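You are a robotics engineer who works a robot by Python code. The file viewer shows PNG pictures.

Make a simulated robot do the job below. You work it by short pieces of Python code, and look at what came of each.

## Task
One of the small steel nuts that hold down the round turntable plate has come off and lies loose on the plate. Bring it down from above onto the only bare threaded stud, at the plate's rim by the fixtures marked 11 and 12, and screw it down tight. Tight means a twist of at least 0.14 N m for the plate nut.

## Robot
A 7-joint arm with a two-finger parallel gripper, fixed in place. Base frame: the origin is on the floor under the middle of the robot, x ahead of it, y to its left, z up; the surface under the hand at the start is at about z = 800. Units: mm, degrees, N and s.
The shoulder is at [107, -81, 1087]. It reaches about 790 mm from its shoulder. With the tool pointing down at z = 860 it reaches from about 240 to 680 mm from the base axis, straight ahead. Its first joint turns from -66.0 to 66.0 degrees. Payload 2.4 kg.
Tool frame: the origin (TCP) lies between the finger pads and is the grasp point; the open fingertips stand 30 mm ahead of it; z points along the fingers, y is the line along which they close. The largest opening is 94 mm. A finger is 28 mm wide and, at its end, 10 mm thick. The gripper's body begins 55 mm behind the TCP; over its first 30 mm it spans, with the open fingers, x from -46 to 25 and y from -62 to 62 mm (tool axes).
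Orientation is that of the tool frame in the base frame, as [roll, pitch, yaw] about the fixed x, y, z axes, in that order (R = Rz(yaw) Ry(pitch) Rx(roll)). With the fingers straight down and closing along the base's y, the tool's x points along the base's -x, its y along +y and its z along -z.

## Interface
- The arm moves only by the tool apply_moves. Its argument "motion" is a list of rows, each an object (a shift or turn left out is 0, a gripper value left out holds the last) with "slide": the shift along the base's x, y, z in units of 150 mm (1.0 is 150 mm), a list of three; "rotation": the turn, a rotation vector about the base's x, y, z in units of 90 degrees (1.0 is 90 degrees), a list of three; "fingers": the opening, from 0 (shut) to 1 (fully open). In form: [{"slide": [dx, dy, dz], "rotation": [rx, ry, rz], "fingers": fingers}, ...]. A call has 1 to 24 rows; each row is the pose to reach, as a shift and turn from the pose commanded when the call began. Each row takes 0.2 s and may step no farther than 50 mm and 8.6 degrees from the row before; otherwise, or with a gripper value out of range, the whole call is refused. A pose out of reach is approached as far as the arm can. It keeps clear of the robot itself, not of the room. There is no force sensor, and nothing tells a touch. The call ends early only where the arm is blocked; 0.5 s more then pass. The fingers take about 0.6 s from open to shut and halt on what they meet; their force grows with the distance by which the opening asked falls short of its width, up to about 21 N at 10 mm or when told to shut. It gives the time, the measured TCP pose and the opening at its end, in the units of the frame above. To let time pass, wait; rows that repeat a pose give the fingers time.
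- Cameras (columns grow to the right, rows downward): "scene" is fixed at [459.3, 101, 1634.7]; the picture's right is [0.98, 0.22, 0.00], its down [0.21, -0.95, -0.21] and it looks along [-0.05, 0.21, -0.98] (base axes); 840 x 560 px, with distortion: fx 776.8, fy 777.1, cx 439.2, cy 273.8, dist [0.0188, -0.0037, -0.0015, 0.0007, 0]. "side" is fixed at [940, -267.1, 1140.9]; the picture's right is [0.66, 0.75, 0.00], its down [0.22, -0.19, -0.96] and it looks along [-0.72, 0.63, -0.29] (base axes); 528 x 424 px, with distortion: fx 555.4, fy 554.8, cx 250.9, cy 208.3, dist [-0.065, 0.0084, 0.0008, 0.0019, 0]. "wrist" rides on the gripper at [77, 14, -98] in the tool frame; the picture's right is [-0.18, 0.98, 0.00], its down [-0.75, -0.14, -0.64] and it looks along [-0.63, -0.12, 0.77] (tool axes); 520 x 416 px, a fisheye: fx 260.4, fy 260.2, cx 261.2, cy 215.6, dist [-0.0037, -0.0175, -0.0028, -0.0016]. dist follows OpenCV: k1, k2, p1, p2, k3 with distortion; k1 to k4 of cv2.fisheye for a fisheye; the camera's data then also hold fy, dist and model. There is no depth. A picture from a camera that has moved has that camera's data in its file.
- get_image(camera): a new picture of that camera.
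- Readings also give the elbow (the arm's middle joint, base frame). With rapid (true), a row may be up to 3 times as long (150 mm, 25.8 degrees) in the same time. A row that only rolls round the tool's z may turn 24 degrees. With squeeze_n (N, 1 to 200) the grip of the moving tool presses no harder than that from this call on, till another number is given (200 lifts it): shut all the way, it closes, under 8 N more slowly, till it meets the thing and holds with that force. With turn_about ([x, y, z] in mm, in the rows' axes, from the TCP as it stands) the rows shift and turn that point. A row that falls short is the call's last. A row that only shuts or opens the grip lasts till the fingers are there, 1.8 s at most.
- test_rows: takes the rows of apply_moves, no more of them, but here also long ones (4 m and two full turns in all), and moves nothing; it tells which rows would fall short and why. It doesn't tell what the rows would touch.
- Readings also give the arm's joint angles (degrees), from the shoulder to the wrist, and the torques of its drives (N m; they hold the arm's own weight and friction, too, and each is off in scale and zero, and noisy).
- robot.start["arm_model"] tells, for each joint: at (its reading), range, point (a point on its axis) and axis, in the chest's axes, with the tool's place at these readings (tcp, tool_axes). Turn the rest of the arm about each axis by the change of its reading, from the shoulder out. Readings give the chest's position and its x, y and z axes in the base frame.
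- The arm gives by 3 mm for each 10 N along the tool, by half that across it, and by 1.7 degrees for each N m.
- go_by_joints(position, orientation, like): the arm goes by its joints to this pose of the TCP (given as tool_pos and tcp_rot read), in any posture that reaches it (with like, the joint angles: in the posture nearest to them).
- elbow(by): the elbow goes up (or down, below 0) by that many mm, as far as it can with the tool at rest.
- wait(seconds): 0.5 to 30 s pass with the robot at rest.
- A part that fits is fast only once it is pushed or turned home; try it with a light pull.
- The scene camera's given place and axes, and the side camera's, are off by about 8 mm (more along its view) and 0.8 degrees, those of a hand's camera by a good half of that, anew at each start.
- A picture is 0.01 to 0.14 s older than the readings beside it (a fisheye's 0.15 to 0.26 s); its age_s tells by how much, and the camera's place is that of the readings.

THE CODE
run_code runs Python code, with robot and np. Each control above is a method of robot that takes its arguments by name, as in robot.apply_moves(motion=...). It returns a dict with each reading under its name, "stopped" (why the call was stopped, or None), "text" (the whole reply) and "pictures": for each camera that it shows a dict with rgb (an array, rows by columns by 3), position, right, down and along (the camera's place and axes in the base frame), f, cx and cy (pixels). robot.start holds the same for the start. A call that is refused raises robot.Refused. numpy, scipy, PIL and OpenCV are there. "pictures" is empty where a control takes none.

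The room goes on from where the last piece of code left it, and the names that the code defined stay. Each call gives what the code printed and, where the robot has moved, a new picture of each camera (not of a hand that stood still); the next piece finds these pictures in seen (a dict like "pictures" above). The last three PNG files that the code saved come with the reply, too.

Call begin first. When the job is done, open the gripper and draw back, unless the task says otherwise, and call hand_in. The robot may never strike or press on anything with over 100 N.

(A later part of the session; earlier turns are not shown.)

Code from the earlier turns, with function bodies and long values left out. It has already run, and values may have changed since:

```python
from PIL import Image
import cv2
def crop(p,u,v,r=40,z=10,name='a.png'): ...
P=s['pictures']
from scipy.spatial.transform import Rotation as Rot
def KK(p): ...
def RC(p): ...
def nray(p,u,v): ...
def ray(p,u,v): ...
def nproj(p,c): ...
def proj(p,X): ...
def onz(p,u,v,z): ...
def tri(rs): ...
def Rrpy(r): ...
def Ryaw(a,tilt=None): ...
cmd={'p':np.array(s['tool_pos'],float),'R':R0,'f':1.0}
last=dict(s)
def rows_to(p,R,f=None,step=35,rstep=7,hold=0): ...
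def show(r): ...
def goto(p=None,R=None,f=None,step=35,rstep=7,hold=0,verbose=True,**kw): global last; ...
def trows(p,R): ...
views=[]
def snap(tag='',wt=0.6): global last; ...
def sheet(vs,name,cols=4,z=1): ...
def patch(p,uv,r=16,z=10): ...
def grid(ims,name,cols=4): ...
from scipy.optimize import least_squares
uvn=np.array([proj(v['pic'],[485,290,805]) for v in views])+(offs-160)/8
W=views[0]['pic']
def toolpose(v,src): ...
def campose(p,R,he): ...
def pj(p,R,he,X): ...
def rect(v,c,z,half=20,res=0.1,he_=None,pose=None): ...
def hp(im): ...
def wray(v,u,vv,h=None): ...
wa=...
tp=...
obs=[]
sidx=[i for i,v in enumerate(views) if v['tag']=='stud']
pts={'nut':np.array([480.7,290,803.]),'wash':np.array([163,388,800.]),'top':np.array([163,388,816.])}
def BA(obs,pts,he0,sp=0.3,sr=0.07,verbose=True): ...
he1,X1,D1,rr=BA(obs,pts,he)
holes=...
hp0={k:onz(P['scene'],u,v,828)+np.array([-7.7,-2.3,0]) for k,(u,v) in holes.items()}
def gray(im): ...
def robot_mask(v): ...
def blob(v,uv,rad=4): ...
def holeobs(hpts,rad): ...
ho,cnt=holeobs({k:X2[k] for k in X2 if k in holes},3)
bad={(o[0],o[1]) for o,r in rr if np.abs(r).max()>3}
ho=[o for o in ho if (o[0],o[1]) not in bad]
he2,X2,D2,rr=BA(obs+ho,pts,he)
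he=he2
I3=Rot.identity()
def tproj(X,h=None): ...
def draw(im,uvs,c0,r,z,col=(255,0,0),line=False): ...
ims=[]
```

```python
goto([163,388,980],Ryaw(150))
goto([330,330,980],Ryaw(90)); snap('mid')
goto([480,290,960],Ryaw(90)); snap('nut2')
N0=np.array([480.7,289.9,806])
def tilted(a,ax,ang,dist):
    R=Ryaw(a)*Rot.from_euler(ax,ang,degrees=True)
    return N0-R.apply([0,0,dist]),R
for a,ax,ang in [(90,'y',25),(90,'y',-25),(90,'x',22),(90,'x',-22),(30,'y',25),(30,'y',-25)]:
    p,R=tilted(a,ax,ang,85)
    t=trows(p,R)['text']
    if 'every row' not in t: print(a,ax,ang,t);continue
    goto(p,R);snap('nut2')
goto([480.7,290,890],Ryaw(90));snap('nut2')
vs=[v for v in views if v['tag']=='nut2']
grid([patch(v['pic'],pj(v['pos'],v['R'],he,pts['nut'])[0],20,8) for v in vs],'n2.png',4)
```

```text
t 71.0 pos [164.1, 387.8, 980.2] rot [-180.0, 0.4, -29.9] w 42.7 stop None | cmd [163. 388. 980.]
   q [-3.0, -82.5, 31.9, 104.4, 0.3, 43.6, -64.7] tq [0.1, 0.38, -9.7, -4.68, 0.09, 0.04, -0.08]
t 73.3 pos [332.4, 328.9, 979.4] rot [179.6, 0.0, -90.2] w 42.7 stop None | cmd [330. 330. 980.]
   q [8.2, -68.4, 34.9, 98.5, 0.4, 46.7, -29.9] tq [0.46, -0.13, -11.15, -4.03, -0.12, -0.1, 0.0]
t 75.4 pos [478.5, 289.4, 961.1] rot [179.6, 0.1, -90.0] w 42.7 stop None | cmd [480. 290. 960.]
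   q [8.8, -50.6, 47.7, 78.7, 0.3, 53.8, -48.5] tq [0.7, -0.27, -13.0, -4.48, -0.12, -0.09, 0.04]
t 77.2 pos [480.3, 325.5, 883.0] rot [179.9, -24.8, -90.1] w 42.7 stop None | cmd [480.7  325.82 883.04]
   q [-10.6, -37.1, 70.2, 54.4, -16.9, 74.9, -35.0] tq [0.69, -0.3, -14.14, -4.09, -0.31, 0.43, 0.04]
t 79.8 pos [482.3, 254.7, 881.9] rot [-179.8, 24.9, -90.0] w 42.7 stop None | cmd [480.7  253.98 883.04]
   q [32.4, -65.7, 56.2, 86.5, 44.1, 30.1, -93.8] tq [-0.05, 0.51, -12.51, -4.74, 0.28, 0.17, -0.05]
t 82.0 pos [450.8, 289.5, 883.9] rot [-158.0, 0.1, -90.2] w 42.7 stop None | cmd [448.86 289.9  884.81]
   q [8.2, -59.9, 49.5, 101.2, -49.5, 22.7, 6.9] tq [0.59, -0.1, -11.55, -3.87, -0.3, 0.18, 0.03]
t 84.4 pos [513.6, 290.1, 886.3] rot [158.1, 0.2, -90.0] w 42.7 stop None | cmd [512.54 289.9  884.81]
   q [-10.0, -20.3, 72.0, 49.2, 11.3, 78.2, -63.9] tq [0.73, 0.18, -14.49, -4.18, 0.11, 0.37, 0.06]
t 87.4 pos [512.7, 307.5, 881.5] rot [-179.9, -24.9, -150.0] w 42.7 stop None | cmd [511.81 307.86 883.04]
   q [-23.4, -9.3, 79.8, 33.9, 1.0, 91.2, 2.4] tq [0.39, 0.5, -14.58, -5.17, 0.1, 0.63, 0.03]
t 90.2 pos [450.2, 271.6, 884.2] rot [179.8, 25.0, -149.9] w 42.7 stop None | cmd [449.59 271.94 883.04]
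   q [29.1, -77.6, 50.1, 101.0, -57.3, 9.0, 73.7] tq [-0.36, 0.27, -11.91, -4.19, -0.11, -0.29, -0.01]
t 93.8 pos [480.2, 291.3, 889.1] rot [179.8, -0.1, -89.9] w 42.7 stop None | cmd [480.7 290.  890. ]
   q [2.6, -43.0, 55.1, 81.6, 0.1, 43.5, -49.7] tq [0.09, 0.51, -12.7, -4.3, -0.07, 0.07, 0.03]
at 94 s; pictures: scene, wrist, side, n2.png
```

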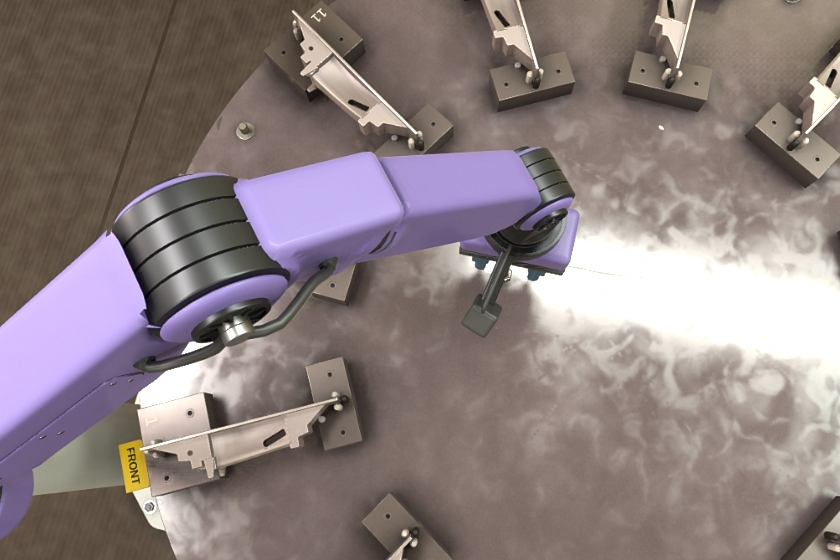

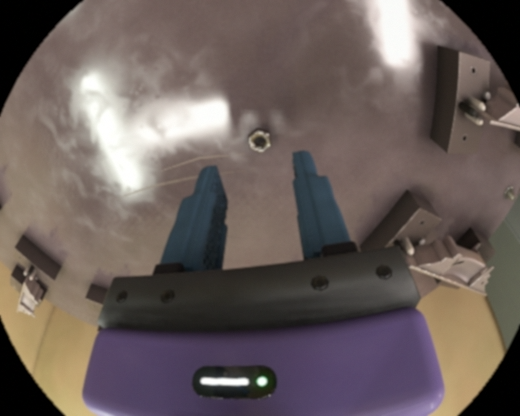

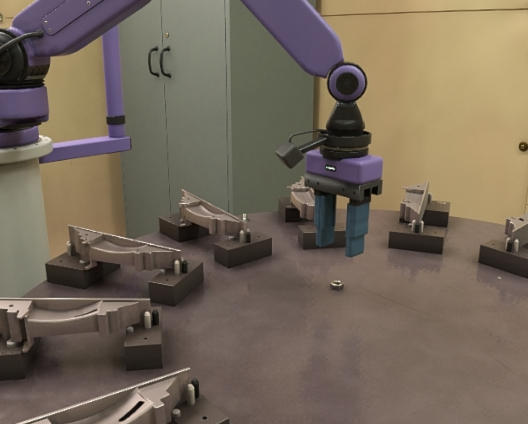

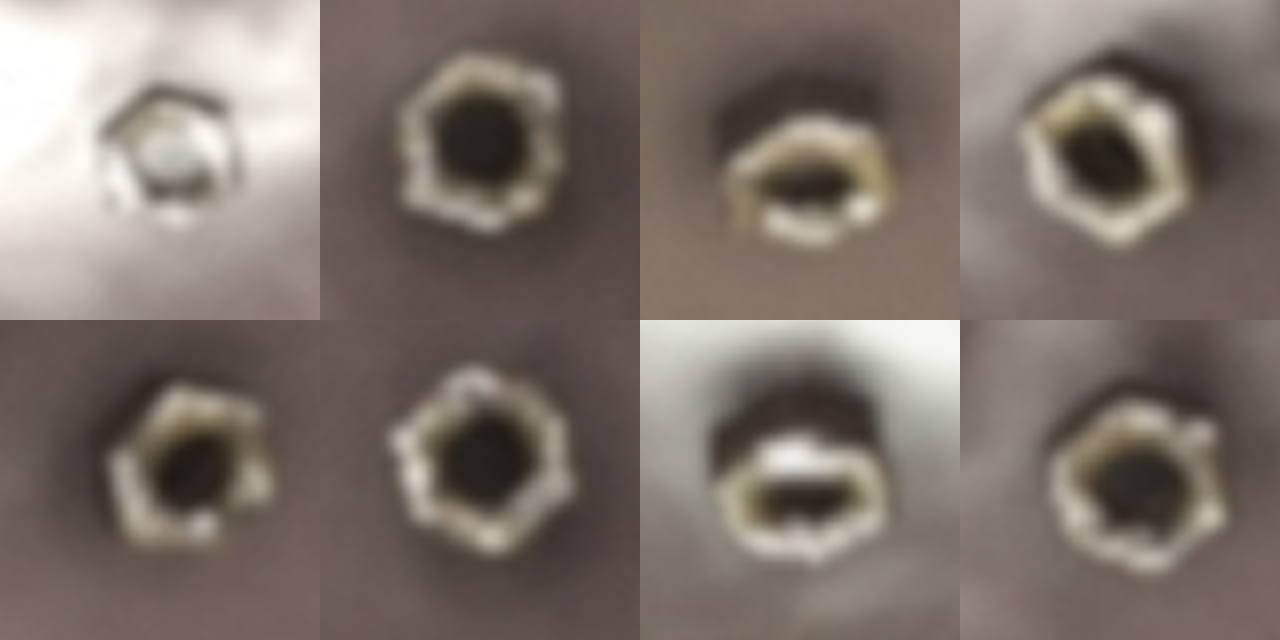

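```python
n2=np.array([[171,158],[162,143],[168,182],[147,158],[191,148],[162,141],[163,176],[178,166]],float)
for k,i in enumerate([i for i,v in enumerate(views) if v['tag']=='nut2']):
    v=views[i];obs.append((i,'nut',pj(v['pos'],v['R'],he,pts['nut'])[0]+(n2[k]-160)/8,0.4))
he2,X2,D2,rr=BA(obs+ho,pts,he,sp=0.4,sr=0.05,verbose=False);he=he2;pts.update(X2)
ho,cnt=holeobs({k:X2[k] for k in X2 if k in holes},3)
he2,X2,D2,rr=BA(obs+ho,pts,he,sp=0.4,sr=0.05,verbose=False)
bad={(o[0],o[1]) for o,r in rr if np.abs(r).max()>3};print(bad)
ho=[o for o in ho if (o[0],o[1]) not in bad]
he2,X2,D2,rr=BA(obs+ho,pts,he,sp=0.4,sr=0.05);he=he2;pts.update(X2)
def vpose(i): return views[i]['pos']+D2[i][:3],Rot.from_rotvec(D2[i][3:],degrees=True)*views[i]['R']
ii=[i for i,v in enumerate(views) if v['tag'] in('nut','nut2')][1:]
ims=[rect(views[i],pts['nut'],pts['nut'][2],16,0.05,pose=vpose(i)) for i in ii]
m=np.median(ims,0).astype(np.uint8)
g=gray(m)
th=np.radians(np.arange(0,360,2.))
from scipy.ndimage import map_coordinates
for rr_ in (7.5,8,8.5,9):
    val=map_coordinates(g,[319.5-rr_/0.05*np.sin(th),319.5+rr_/0.05*np.cos(th)],order=1)
    print(rr_,'vertex angle',np.degrees(np.angle((val*np.exp(6j*th)).sum()))/6%60)
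Image.fromarray(m).save('n3.png')
# side faces
ims=[]
for i in [30,34]:
    v=views[i];p_,R_=vpose(i);c=pj(p_,R_,he,pts['nut'])[0];im=patch(v['pic'],c,20,16)
    for dz,col in((0,(255,0,0)),(-8,(0,255,0))):
        a=np.radians(np.arange(6)*60+28);Xh=pts['nut']+np.stack([9.24*np.cos(a),9.24*np.sin(a),dz+0*a],1)
        draw(im,pj(p_,R_,he,Xh),c,20,16,col,True)
    ims.append(im)
grid(ims,'n4.png',2)
```

```text
{(28, '11o_a')}
he [ 4.76  2.51 -4.55 -0.67  0.29 -0.03] sd [0.18 0.17 0.52 0.04 0.03 0.03]
rms 0.7200188027254432 D rms [0.5  0.43 0.43 0.01 0.02 0.02]
10i_a [439.46 495.39 831.2 ] [0.21 0.3  0.57] 8
11i_a [338.16 381.86 830.9 ] [0.14 0.13 0.51] 18
11i_b [370.55 432.27 830.86] [0.17 0.17 0.53] 11
11o_a [187.71 480.24 831.1 ] [0.16 0.18 0.56] 15
11o_b [247.43 510.1  829.96] [0.25 0.25 0.62] 5
12i_a [310.15 292.99 830.72] [0.14 0.12 0.51] 21
12i_b [307.21 233.25 830.74] [0.18 0.14 0.52] 13
12o_a [164.06 298.04 830.85] [0.14 0.16 0.55] 14
1i_a [327.47 141.73 830.26] [0.28 0.33 0.62] 4
1i_b [355.53  89.74 832.37] [0.43 0.72 0.89] 3
2i_a [418.1   20.77 832.06] [0.37 0.97 0.9 ] 3
nut [480.45 289.83 807.17] [0.15 0.15 0.53] 19
top [159.71 390.96 813.53] [0.15 0.15 0.56] 15
wash [159.8  390.96 800.91] [0.15 0.15 0.56] 15
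7.5 vertex angle 28.649670651390945
8 vertex angle 29.981973243992332
8.5 vertex angle 30.35419793337807
9 vertex angle 30.79271910981407
at 94 s; pictures: n3.png, n4.png
```

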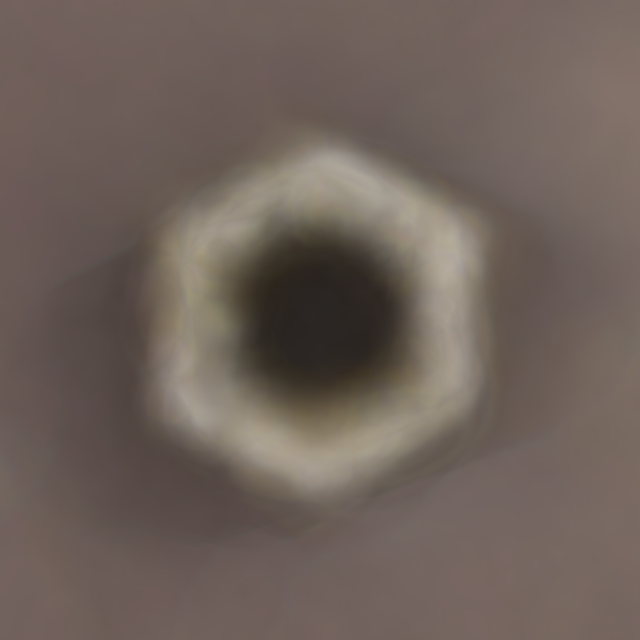

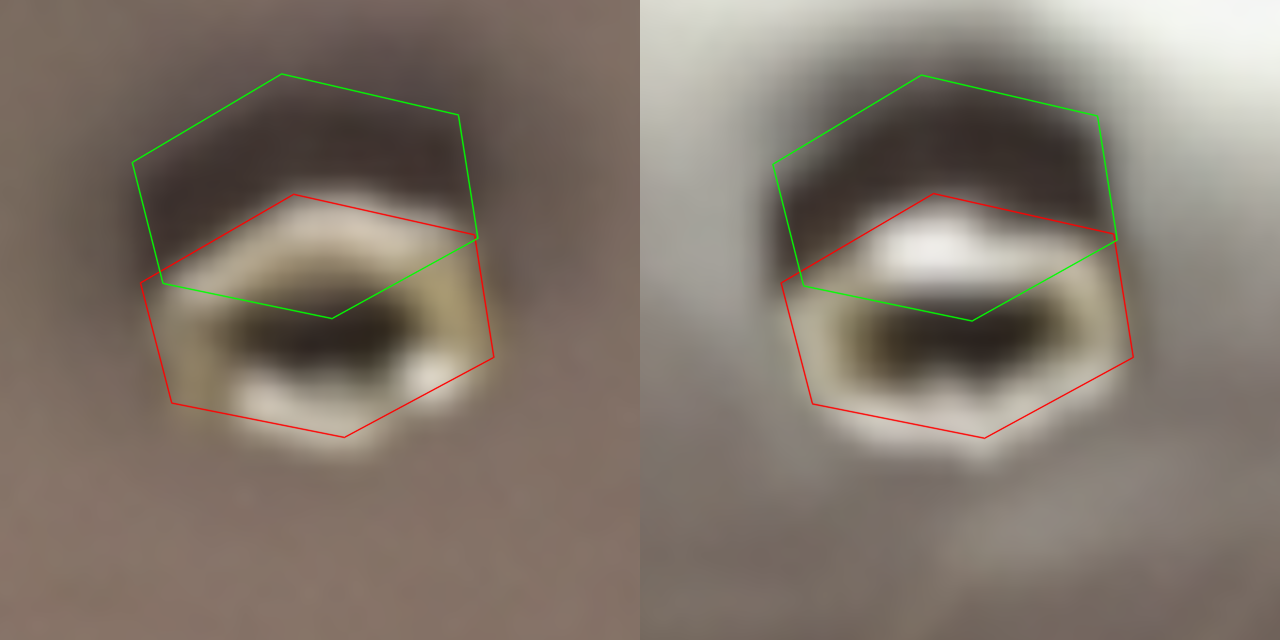

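```python
def hexpts(c,ang,af=16):
    a=np.radians(np.arange(6)*60+ang);r=af/np.sqrt(3)
    return np.array(c)+np.stack([r*np.cos(a),r*np.sin(a),0*a],1)
def circ(c,r,n=32):
    a=np.linspace(0,2*np.pi,n,endpoint=False)
    return np.array(c)+np.stack([r*np.cos(a),r*np.sin(a),0*a],1)
def nutview(v,r=32,z=10):
    c=tproj([0,0,26])[0];im=patch(v['pic'],c,r,z)
    draw(im,pj(v['pos'],v['R'],he,hexpts(pts['nut'],29.5)),c,r,z,line=True)
    draw(im,pj(v['pos'],v['R'],he,[v['pos'][0],v['pos'][1],pts['nut'][2]]),c,r,z,(0,255,0))
    return im
ims=[]
T=np.array([480.45,289.83,0])
for z in (860,848,843):
    goto(cmd['p']*[1,1,0]+[0,0,z]+(T-np.array(last['tool_pos']))*[.7,.7,0],Ryaw(89.5),f=0.34,step=10)
    v=snap('app');print(v['pos']);ims.append(nutview(v))
grid(ims,'g1.png',3)
```

```text
t 95.6 pos [483.3, 288.3, 858.5] rot [179.7, 0.0, -90.7] w 31.7 stop None | cmd [480.94 288.9  860.  ]
   q [2.4, -42.4, 59.2, 80.9, 0.1, 40.0, -49.4] tq [0.49, -0.12, -12.77, -3.6, -0.02, -0.08, 0.02]
[483.1 288.  858.1]
t 97.0 pos [480.6, 290.4, 846.1] rot [179.7, 0.0, -90.7] w 31.7 stop None | cmd [479.09 290.18 848.  ]
   q [2.1, -42.5, 60.9, 80.7, 0.1, 38.5, -49.1] tq [0.48, 0.26, -13.41, -4.03, -0.01, 0.07, -0.06]
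[481.  290.2 846.5]
t 98.0 pos [480.5, 288.5, 843.1] rot [179.8, 0.0, -90.7] w 31.7 stop None | cmd [478.7  289.92 843.  ]
   q [2.1, -42.4, 61.4, 80.6, 0.1, 38.1, -49.3] tq [0.66, 0.45, -13.14, -3.94, 0.02, -0.06, -0.07]
[480.6 288.3 843.2]
at 99 s; pictures: scene, wrist, side, g1.png
```

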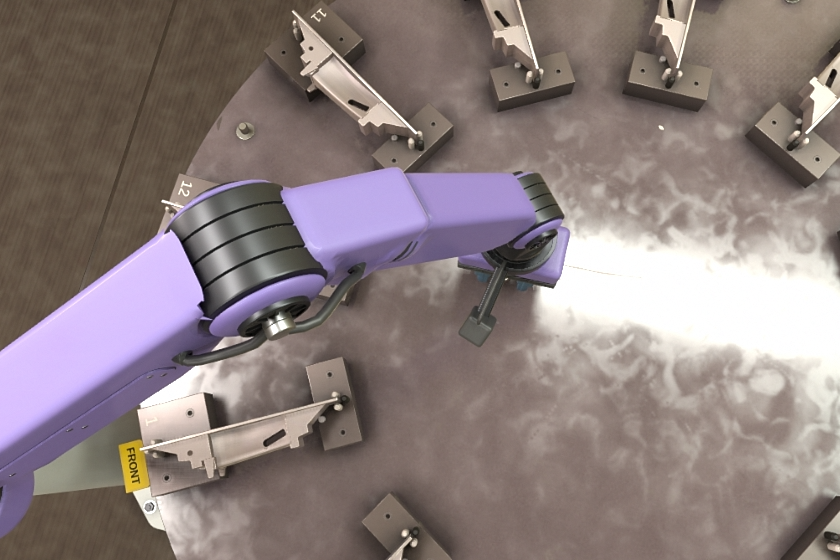

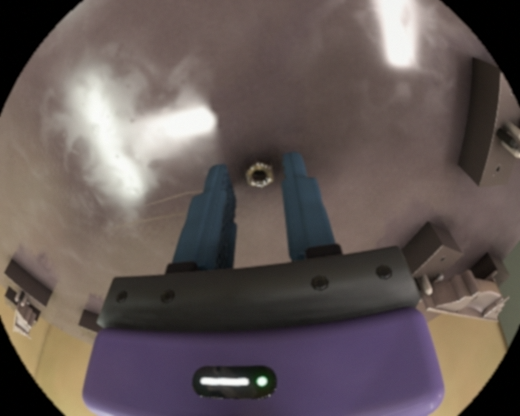

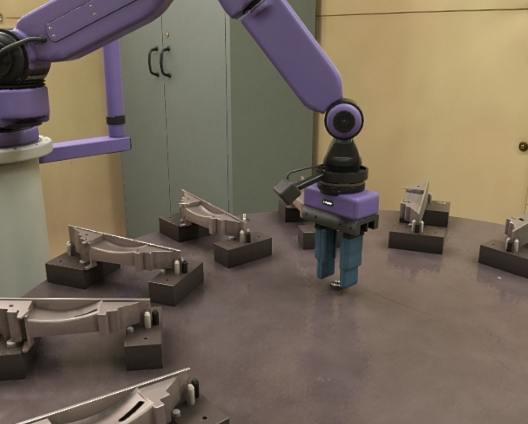

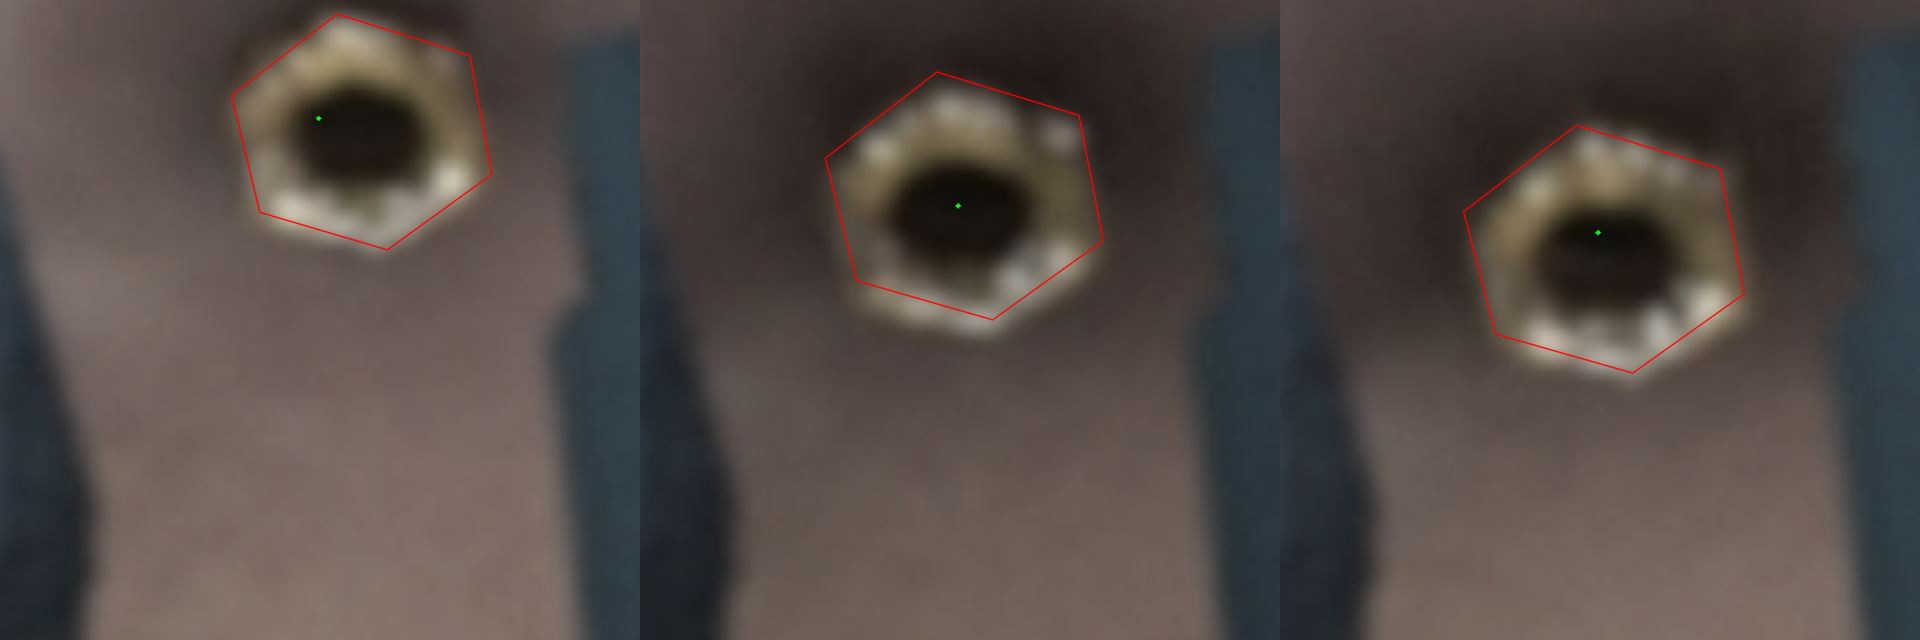

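```python
def track(ref,im,c,r=17,init=(0,0)):
    a=cv2.GaussianBlur(gray(ref),(0,0),0.7);b=cv2.GaussianBlur(gray(im),(0,0),0.7)
    g=np.mgrid[-r:r+1,-r:r+1].reshape(2,-1);m=np.hypot(*g)<=r;g=g[:,m]
    A=map_coordinates(a,[c[1]+g[0],c[0]+g[1]],order=3)
    def f(x): return (map_coordinates(b,[c[1]+g[0]+x[1],c[0]+g[1]+x[0]],order=3)*x[2]+x[3]-A)
    o=least_squares(f,[init[0],init[1],1,0],diff_step=None)
    return o.x[:2]
v0=views[-1];c0=pj(v0['pos'],v0['R'],he,pts['nut'])[0];p0=cmd['p'].copy()
J=np.array([(pj(v0['pos']+e,v0['R'],he,pts['nut'])[0]-c0) for e in np.eye(3)]).T;print(J)
for d in [(0,.5,0),(0,1,0),(0,1.5,0),(0,2,0),(0,1.5,0),(0,1,0),(.5,1,0),(1,1,0),(.5,1,0),(0,1,0),(-.5,1,0),(0,1,0),(0,1,1),(0,1,2),(0,1,1),(0,1,0),(0,1,-1)]:
    goto(p0+d,verbose=False);v=snap('t');views.pop()
    s_=track(v0['pic']['rgb'],v['pic']['rgb'],c0,init=J@d)
    print(d,'meas',v['pos']-v0['pos'],'px',s_,'exp',J@d,'xy from px',np.linalg.solve(J[:,:2],s_-J[:,2]*d[2]))
```

```text
[[ 1.58 -0.32  0.  ]
 [-0.27 -1.34 -0.83]]
(0, 0.5, 0) meas [ 0.4  1.5 -0.9] px [-0.48 -1.03] exp [-0.16 -0.67] xy from px [-0.15  0.79]
(0, 1, 0) meas [ 0.4  1.5 -0.9] px [-0.7  -1.19] exp [-0.32 -1.34] xy from px [-0.25  0.94]
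(0, 1.5, 0) meas [-1.3  1.9  0.8] px [-1.09 -3.23] exp [-0.48 -2.01] xy from px [-0.19  2.45]
(0, 2, 0) meas [0.2 3.5 0.3] px [-1.37 -4.61] exp [-0.64 -2.68] xy from px [-0.16  3.47]
(0, 1.5, 0) meas [0.2 3.4 0.3] px [-1.53 -4.51] exp [-0.48 -2.01] xy from px [-0.28  3.41]
(0, 1, 0) meas [-1.7  3.3 -0.6] px [-2.55 -2.82] exp [-0.32 -1.34] xy from px [-1.14  2.33]
(0.5, 1, 0) meas [-1.7  3.3 -0.6] px [-2.51 -2.88] exp [ 0.47 -1.48] xy from px [-1.11  2.37]
(1, 1, 0) meas [-1.2  1.9  0.3] px [-1.05 -3.52] exp [ 1.26 -1.61] xy from px [-0.13  2.64]
(0.5, 1, 0) meas [-1.2  1.9  0.3] px [-1.44 -3.47] exp [ 0.47 -1.48] xy from px [-0.37  2.66]
(0, 1, 0) meas [-1.4  2.5  0.7] px [-3.1 -2.7] exp [-0.32 -1.34] xy from px [-1.49  2.32]
(-0.5, 1, 0) meas [-3.2  3.3  0.5] px [-4.05 -4.11] exp [-1.11 -1.21] xy from px [-1.87  3.44]
(0, 1, 0) meas [-2.2  3.  -1.7] px [-3.3  -1.95] exp [-0.32 -1.34] xy from px [-1.73  1.8 ]
(0, 1, 1) meas [-0.2  3.3  0.1] px [-0.8  -4.14] exp [-0.32 -2.17] xy from px [-0.01  2.47]
(0, 1, 2) meas [-0.2  3.3  0.1] px [-0.89 -4.04] exp [-0.32 -3.  ] xy from px [-0.2   1.81]
(0, 1, 1) meas [-0.2  3.3  0.1] px [-0.97 -3.96] exp [-0.32 -2.17] xy from px [-0.14  2.36]
(0, 1, 0) meas [-0.6  0.9 -1.1] px [-0.72 -1.49] exp [-0.32 -1.34] xy from px [-0.22  1.16]
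(0, 1, -1) meas [-0.7  2.9 -0.9] px [-2.49 -0.86] exp [-0.32 -0.51] xy from px [-1.27  1.51]
at 116 s; pictures: scene, wrist, side
```

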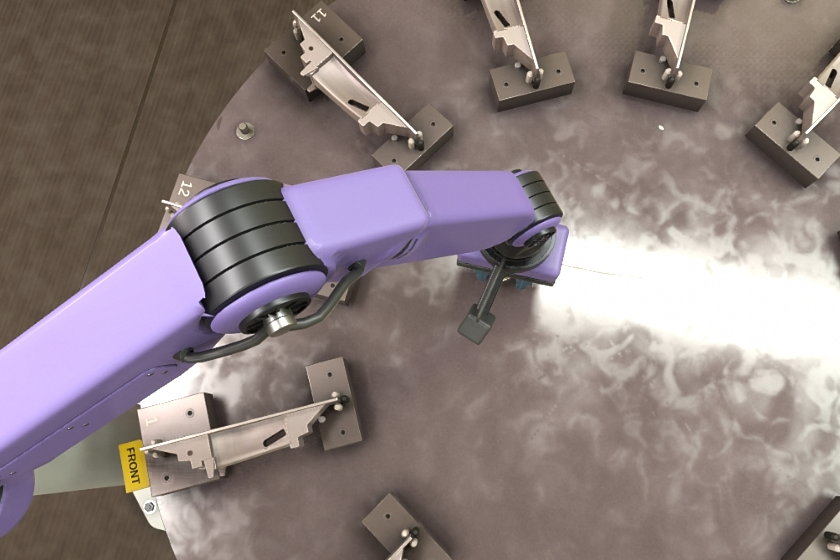

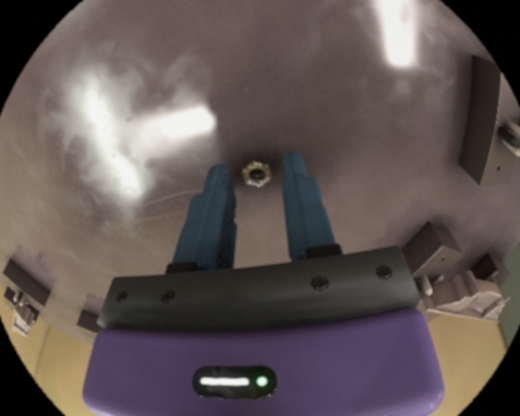

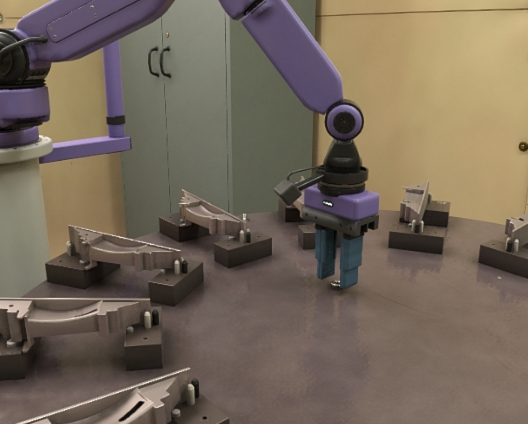

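```python
def servo(T,R=None,tol=(0.6,0.6,0.6),n=8,gain=0.6,verbose=True):
    T=np.array(T,float)
    for k in range(n):
        e=T-np.array(last['tool_pos'])
        if np.all(np.abs(e)<=tol): break
        goto(cmd['p']+gain*e,R,step=5,verbose=False)
        r=robot.wait(seconds=0.5);last.update(r)
        if verbose: print(k,'cmd',cmd['p'],'meas',r['tool_pos'],r['tcp_rot'])
goto(cmd['p']*[1,1,0]+[0.3,-1,835],step=3)
v=snap('app');ims=[nutview(v)]
servo([480.45,289.83,831.3])
v=snap('app');ims.append(nutview(v));print(v['pos'],v['tq'])
grid(ims,'g2.png',2)
```

```text
t 116.9 pos [479.5, 289.5, 836.1] rot [179.7, 0.0, -90.7] w 31.7 stop None | cmd [479.   289.92 835.  ]
   q [1.9, -42.2, 62.5, 80.3, 0.1, 37.4, -49.1] tq [0.22, 0.26, -13.14, -3.96, 0.01, -0.07, -0.01]
0 cmd [479.57 290.06 831.94] meas [479.4, 290.0, 832.4] [179.7, 0.0, -90.7]
1 cmd [480.2  289.96 831.28] meas [479.8, 290.5, 831.9] [179.7, 0.0, -90.7]
2 cmd [480.59 289.56 830.92] meas [481.0, 290.0, 831.7] [179.7, 0.0, -90.7]
[481.  290.  831.7] [0.34, 0.24, -13.03, -3.9, -0.02, 0.02, -0.03]
at 121 s; pictures: scene, wrist, side, g2.png
```

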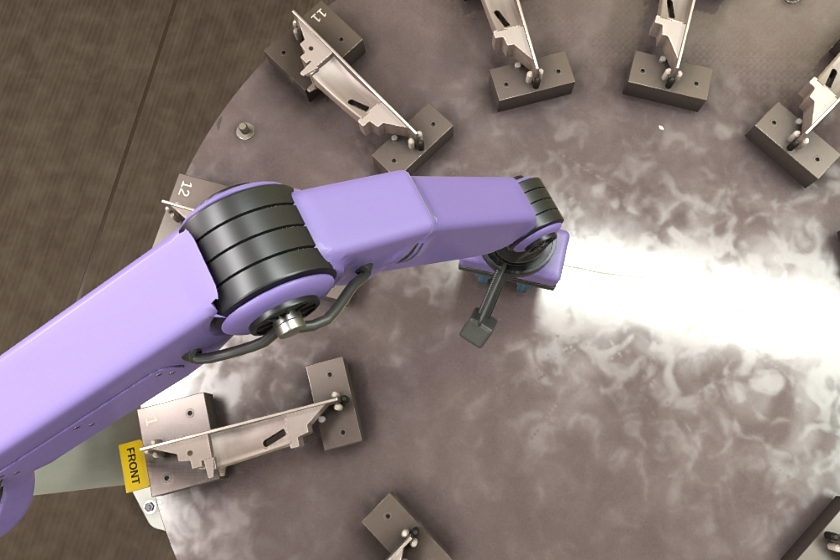

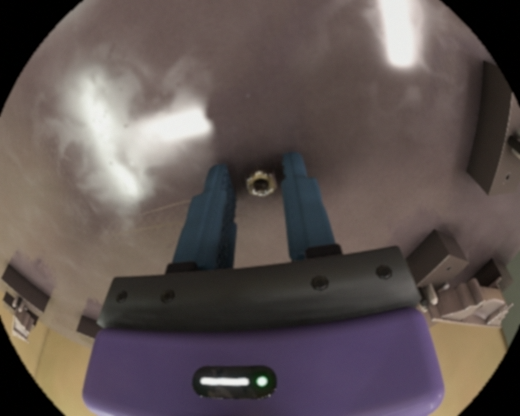

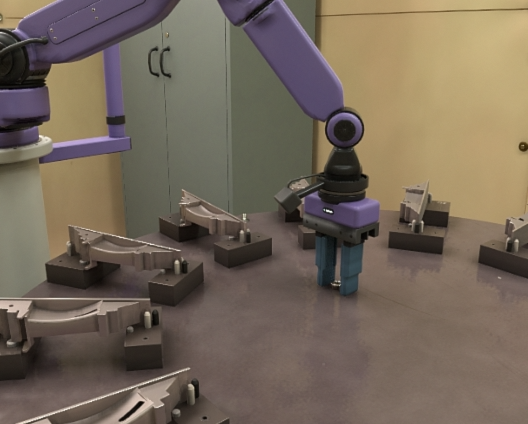

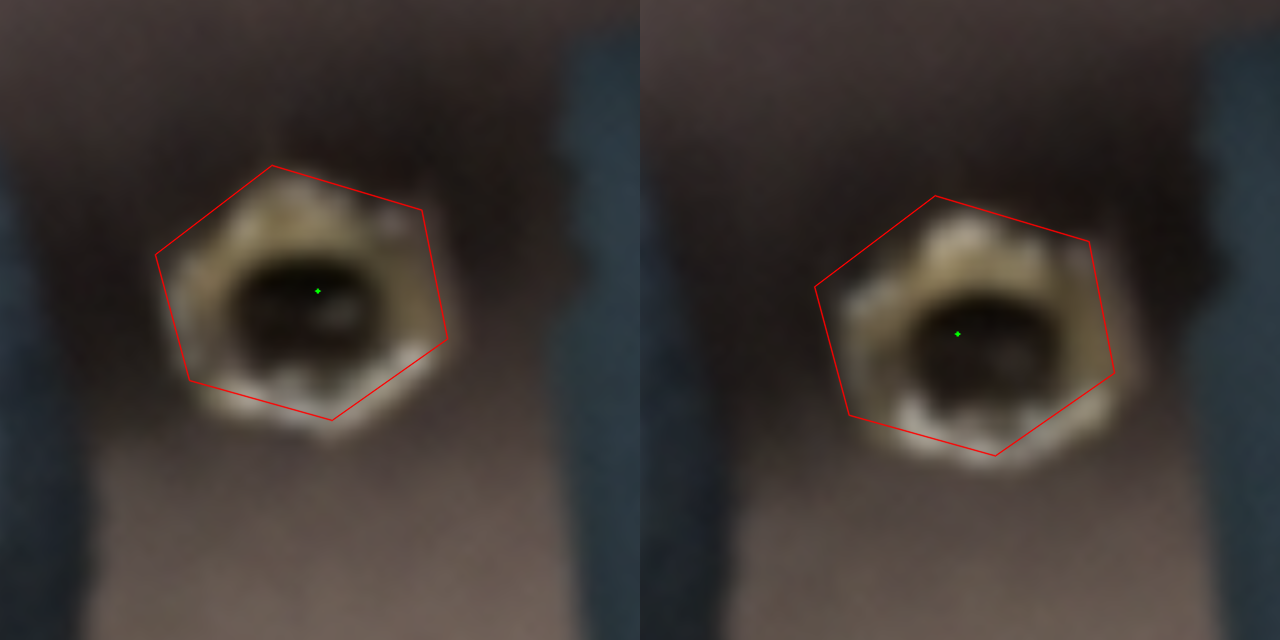

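```python
goto(cmd['p']+[-0.6,0.3,0]);v=snap('app');ims=[nutview(v)];print(v['pos'])
goto(f=0.0,hold=2,squeeze_n=6);v=snap('app',1.0);ims.append(nutview(v));print(v['pos'],v['w'])
goto(f=0.0,hold=2,squeeze_n=200);v=snap('app',1.0);ims.append(nutview(v));print(v['pos'],v['w'])
grid(ims,'g3.png',3)
```

```text
t 121.3 pos [480.8, 288.6, 831.5] rot [179.7, 0.0, -90.7] w 31.7 stop None | cmd [479.99 289.86 830.92]
   q [1.8, -42.0, 63.1, 80.0, 0.1, 37.1, -49.3] tq [0.67, -0.02, -13.4, -3.53, -0.04, -0.05, 0.04]
[481.  288.6 831.6]
t 123.9 pos [481.0, 288.6, 831.6] rot [179.7, 0.0, -90.7] w 16.8 stop None | cmd [479.99 289.86 830.92]
   q [1.8, -42.0, 63.1, 80.0, 0.1, 37.1, -49.3] tq [0.21, 0.41, -13.03, -3.88, 0.0, 0.03, -0.01]
[481.  288.6 831.6] 16.8
t 125.6 pos [481.0, 288.6, 831.6] rot [179.7, 0.0, -90.7] w 16.3 stop None | cmd [479.99 289.86 830.92]
   q [1.8, -42.0, 63.1, 80.0, 0.1, 37.1, -49.3] tq [0.31, 0.19, -12.98, -3.84, 0.0, 0.03, -0.02]
[481.  288.6 831.6] 16.3
at 127 s; pictures: scene, wrist, side, g3.png
```

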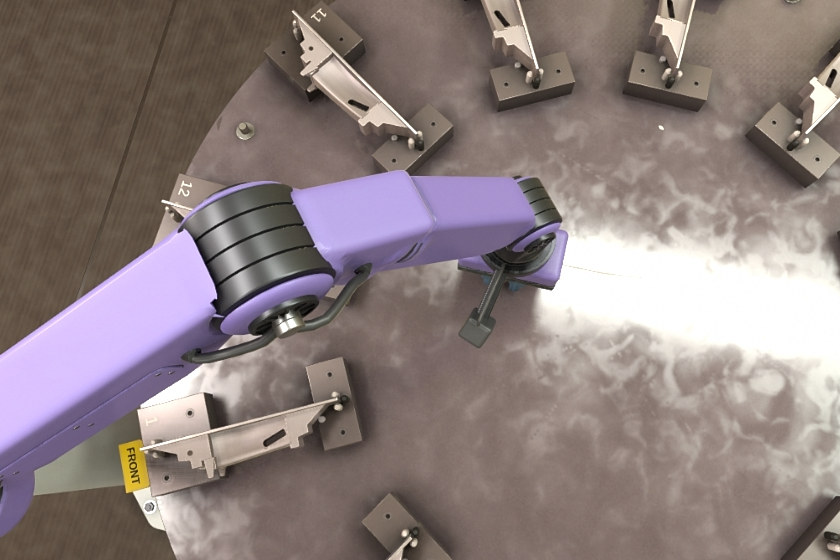

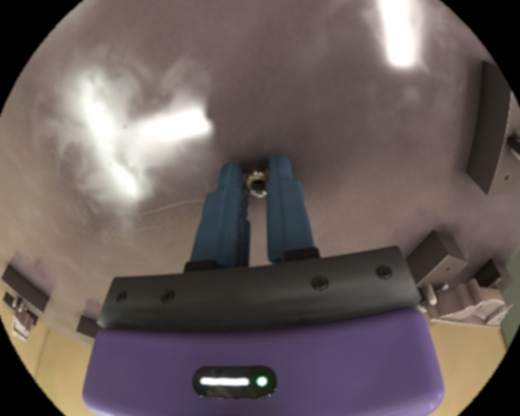

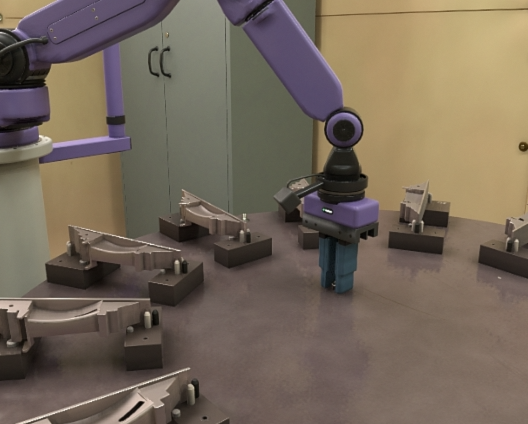

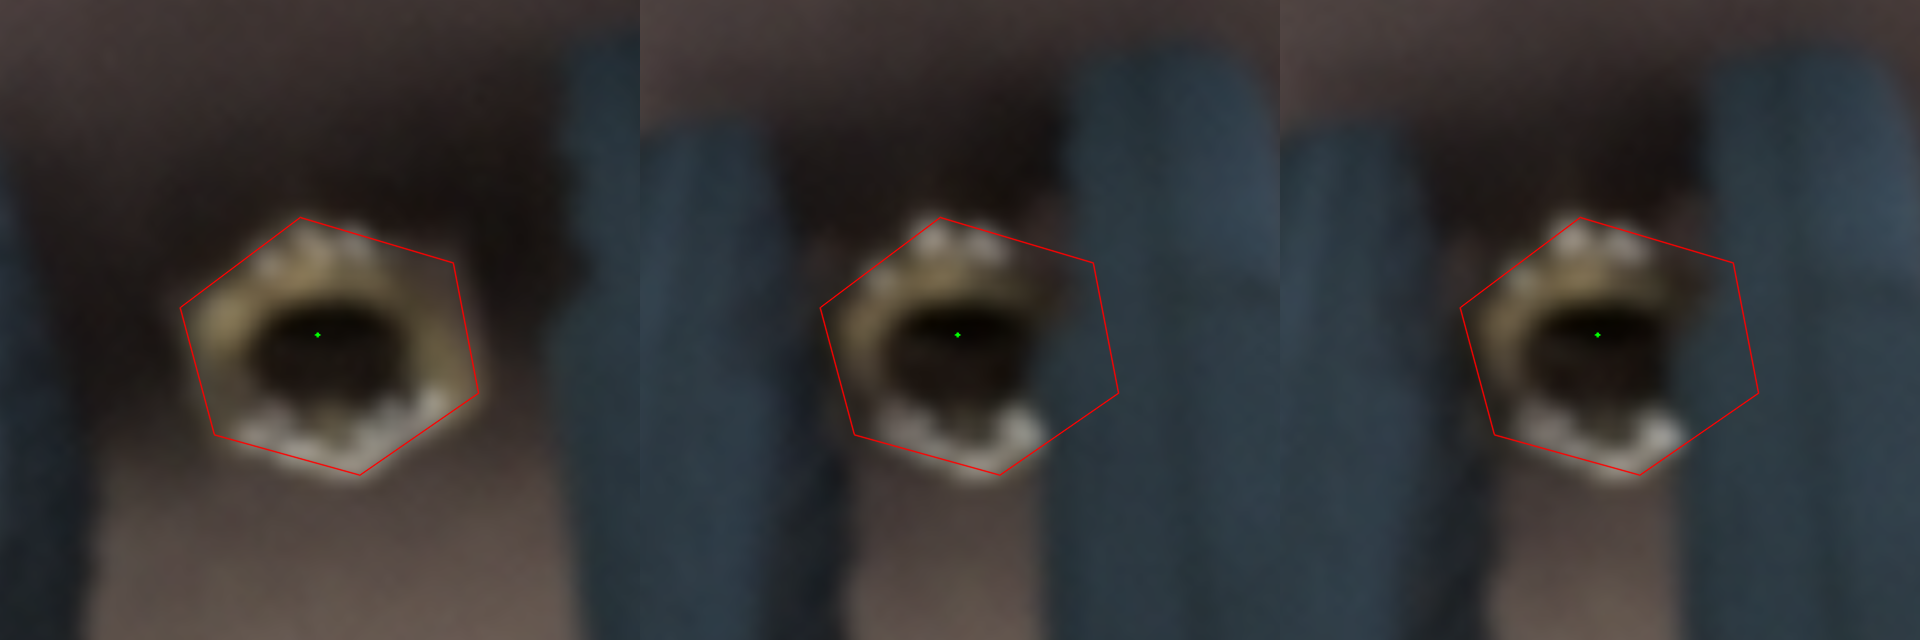

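```python
goto(f=0.30,hold=2);v=snap('app');ims=[nutview(v)];print(v['pos'])
goto(cmd['p']+[0,1.0,0]);v=snap('app');ims.append(nutview(v));print(v['pos'])
grid(ims,'g4.png',2)
```

```text
t 127.8 pos [481.0, 288.6, 831.6] rot [179.7, 0.0, -90.7] w 28.5 stop None | cmd [479.99 289.86 830.92]
   q [1.8, -42.0, 63.1, 80.0, 0.1, 37.1, -49.3] tq [0.3, 0.24, -13.03, -3.84, 0.0, 0.02, -0.02]
[481.  288.6 831.6]
t 128.9 pos [481.4, 291.3, 831.2] rot [179.8, 0.0, -90.7] w 28.5 stop None | cmd [479.99 290.86 830.92]
   q [1.5, -41.8, 63.3, 79.4, 0.1, 37.4, -49.2] tq [0.04, 0.57, -12.79, -4.02, -0.04, 0.11, 0.02]
[481.3 291.  831.1]
at 130 s; pictures: scene, wrist, side, g4.png
```

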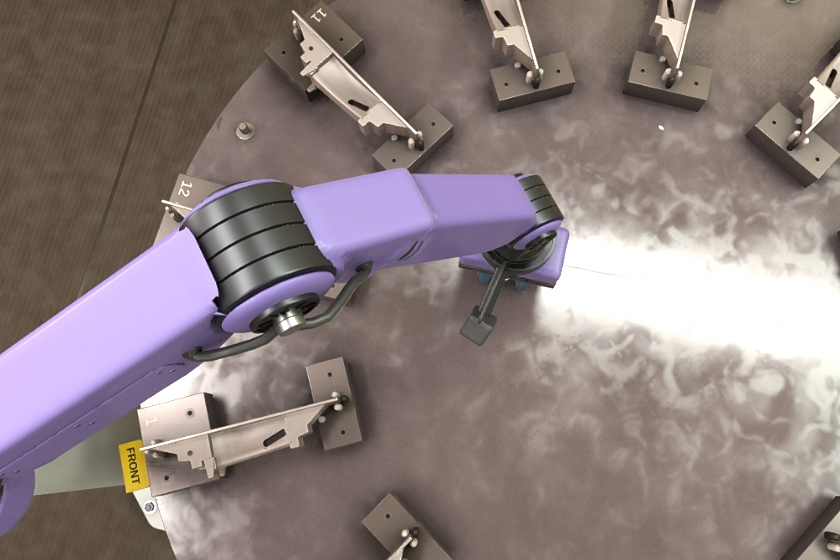

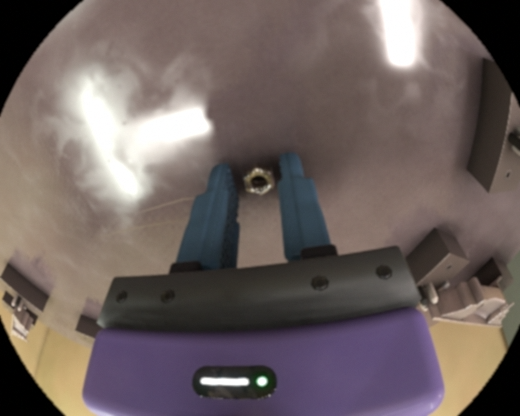

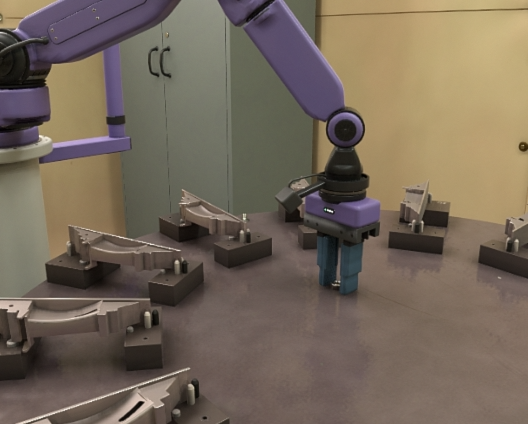

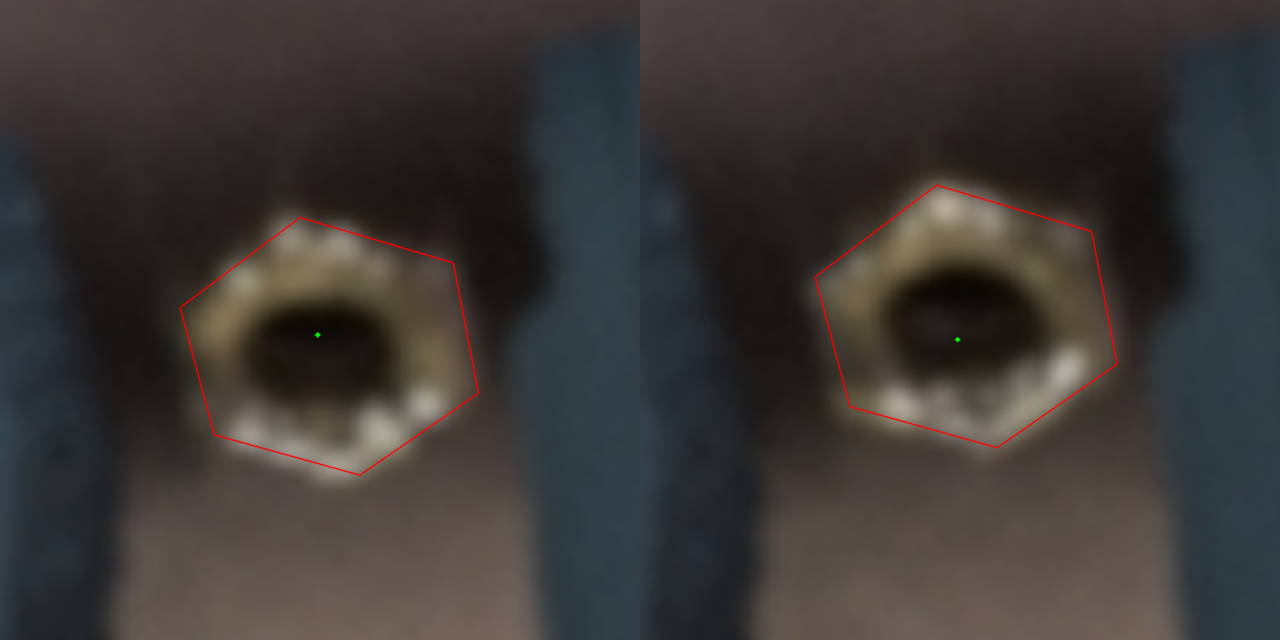

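```python
vref=views[-1];cref=tproj([0,0,26])[0]+(np.array([324,318])-320)/10
def tool_on_z(uv,zt):
    c,Rc=campose(np.zeros(3),I3,he);d=Rc.apply(nray(W,*uv));return c+d*(zt-c[2])/d[2]
def nut_tool(v,ztop=807.5):
    uv=cref+track(vref['pic']['rgb'],v['pic']['rgb'],cref,15)
    return tool_on_z(uv,v['pos'][2]-ztop),uv
v=vref
for k in range(12):
    n_,uv=nut_tool(v);print(k,'nut in tool',n_,uv,'meas',v['pos'],'cmd',cmd['p'])
    if abs(n_[0])<0.35 and abs(n_[1])<1.0 and 830.3<v['pos'][2]<831.9: break
    e=v['R'].apply([n_[0],n_[1],0]);e[2]=831.1-v['pos'][2]
    goto(cmd['p']+0.45*e,verbose=False);v=snap('app')
grid([nutview(v)],'g5.png',1)
```

```text
0 nut in tool [ 1.62  0.56 23.6 ] [258.42 180.9 ] meas [481.3 291.  831.1] cmd [479.99 290.86 830.92]
1 nut in tool [ 1.6   0.54 23.6 ] [258.4  180.93] meas [481.3 291.  831.1] cmd [479.73 290.13 830.92]
2 nut in tool [ 1.58  0.54 23.6 ] [258.4  180.96] meas [481.3 291.1 831.1] cmd [479.48 289.42 830.92]
3 nut in tool [-1.09  0.04 24.1 ] [258.43 184.39] meas [481.6 288.6 831.6] cmd [479.23 288.71 830.92]
4 nut in tool [-0.84  0.09 24.1 ] [258.42 184.03] meas [481.6 288.6 831.6] cmd [479.22 289.2  830.69]
5 nut in tool [-0.86  0.1  24.1 ] [258.45 184.06] meas [481.6 288.6 831.6] cmd [479.18 289.58 830.47]
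6 nut in tool [ 0.25 -1.1  23.4 ] [256.05 183.47] meas [480.2 289.2 830.9] cmd [479.14 289.97 830.24]
7 nut in tool [-0.61  0.02 25.2 ] [258.25 182.68] meas [481.1 289.2 832.7] cmd [479.64 289.85 830.33]
8 nut in tool [ 0.08 -0.01 23.  ] [257.94 183.8 ] meas [480.2 290.2 830.5] cmd [479.63 290.13 829.61]
at 137 s; pictures: scene, wrist, side, g5.png
```

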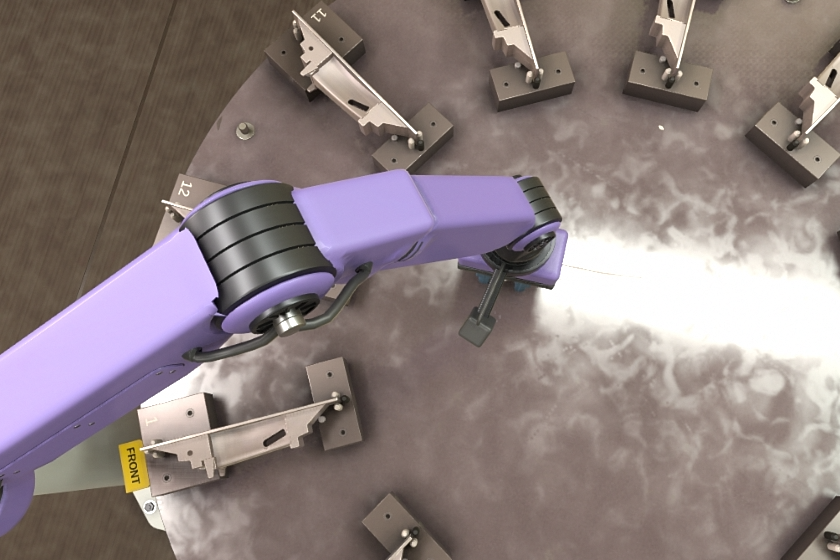

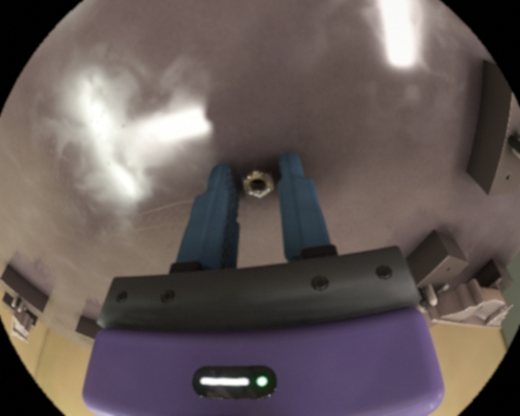

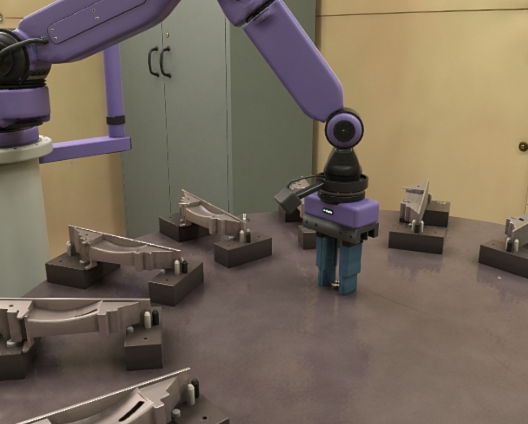

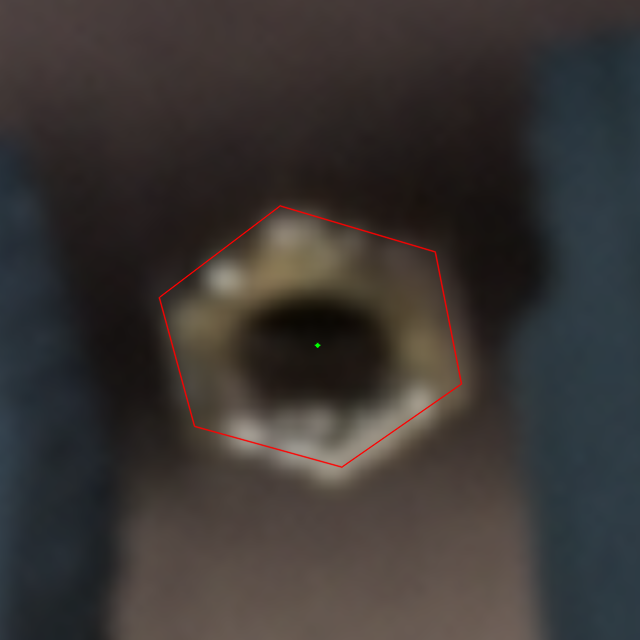

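```python
def toolview(v,r=32,z=10,zt=23.2):
    c=tproj([0,0,26])[0];im=patch(v['pic'],c,r,z)
    draw(im,tproj(hexpts([0,0,zt],0,16.8)),c,r,z,line=True)
    draw(im,tproj([0,0,zt]),c,r,z,(0,255,0))
    return im
goto(f=0.0,hold=2,squeeze_n=6);v=snap('app',0.8);print(v['w'])
goto(f=0.0,hold=2,squeeze_n=200);v=snap('grip',0.8);ims=[toolview(v)];print(v['pos'],v['w'])
goto(cmd['p']+[0,0,30],step=6);v=snap('held');ims.append(toolview(v))
goto(cmd['p']*[1,1,0]+[0,0,960],step=20);v=snap('held');ims.append(toolview(v))
grid(ims,'g6.png',3)
```

```text
t 139.1 pos [480.2, 290.1, 830.5] rot [179.7, 0.0, -90.7] w 16.6 stop None | cmd [479.63 290.13 829.61]
   q [1.7, -41.9, 63.3, 79.8, 0.1, 37.1, -49.2] tq [0.23, 0.29, -13.15, -3.85, -0.01, 0.04, -0.01]
16.6
t 140.6 pos [480.2, 290.2, 830.5] rot [179.7, 0.0, -90.7] w 16.6 stop None | cmd [479.63 290.13 829.61]
   q [1.7, -41.9, 63.3, 79.8, 0.1, 37.1, -49.2] tq [0.25, 0.22, -13.11, -3.88, 0.01, 0.0, -0.02]
[480.2 290.2 830.5] 16.6
t 142.7 pos [480.1, 288.2, 860.3] rot [179.7, 0.0, -90.7] w 16.6 stop None | cmd [479.63 290.13 859.61]
   q [2.0, -42.2, 58.8, 81.7, 0.1, 39.7, -49.2] tq [-0.23, 0.41, -12.88, -4.25, 0.0, 0.13, 0.04]
t 145.0 pos [479.7, 291.3, 959.9] rot [179.8, 0.0, -90.7] w 16.6 stop None | cmd [479.63 290.13 960.  ]
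   q [1.3, -41.8, 45.6, 82.9, 0.1, 51.6, -49.0] tq [0.04, 0.23, -12.08, -5.01, 0.01, -0.01, -0.03]
at 146 s; pictures: scene, wrist, side, g6.png
```

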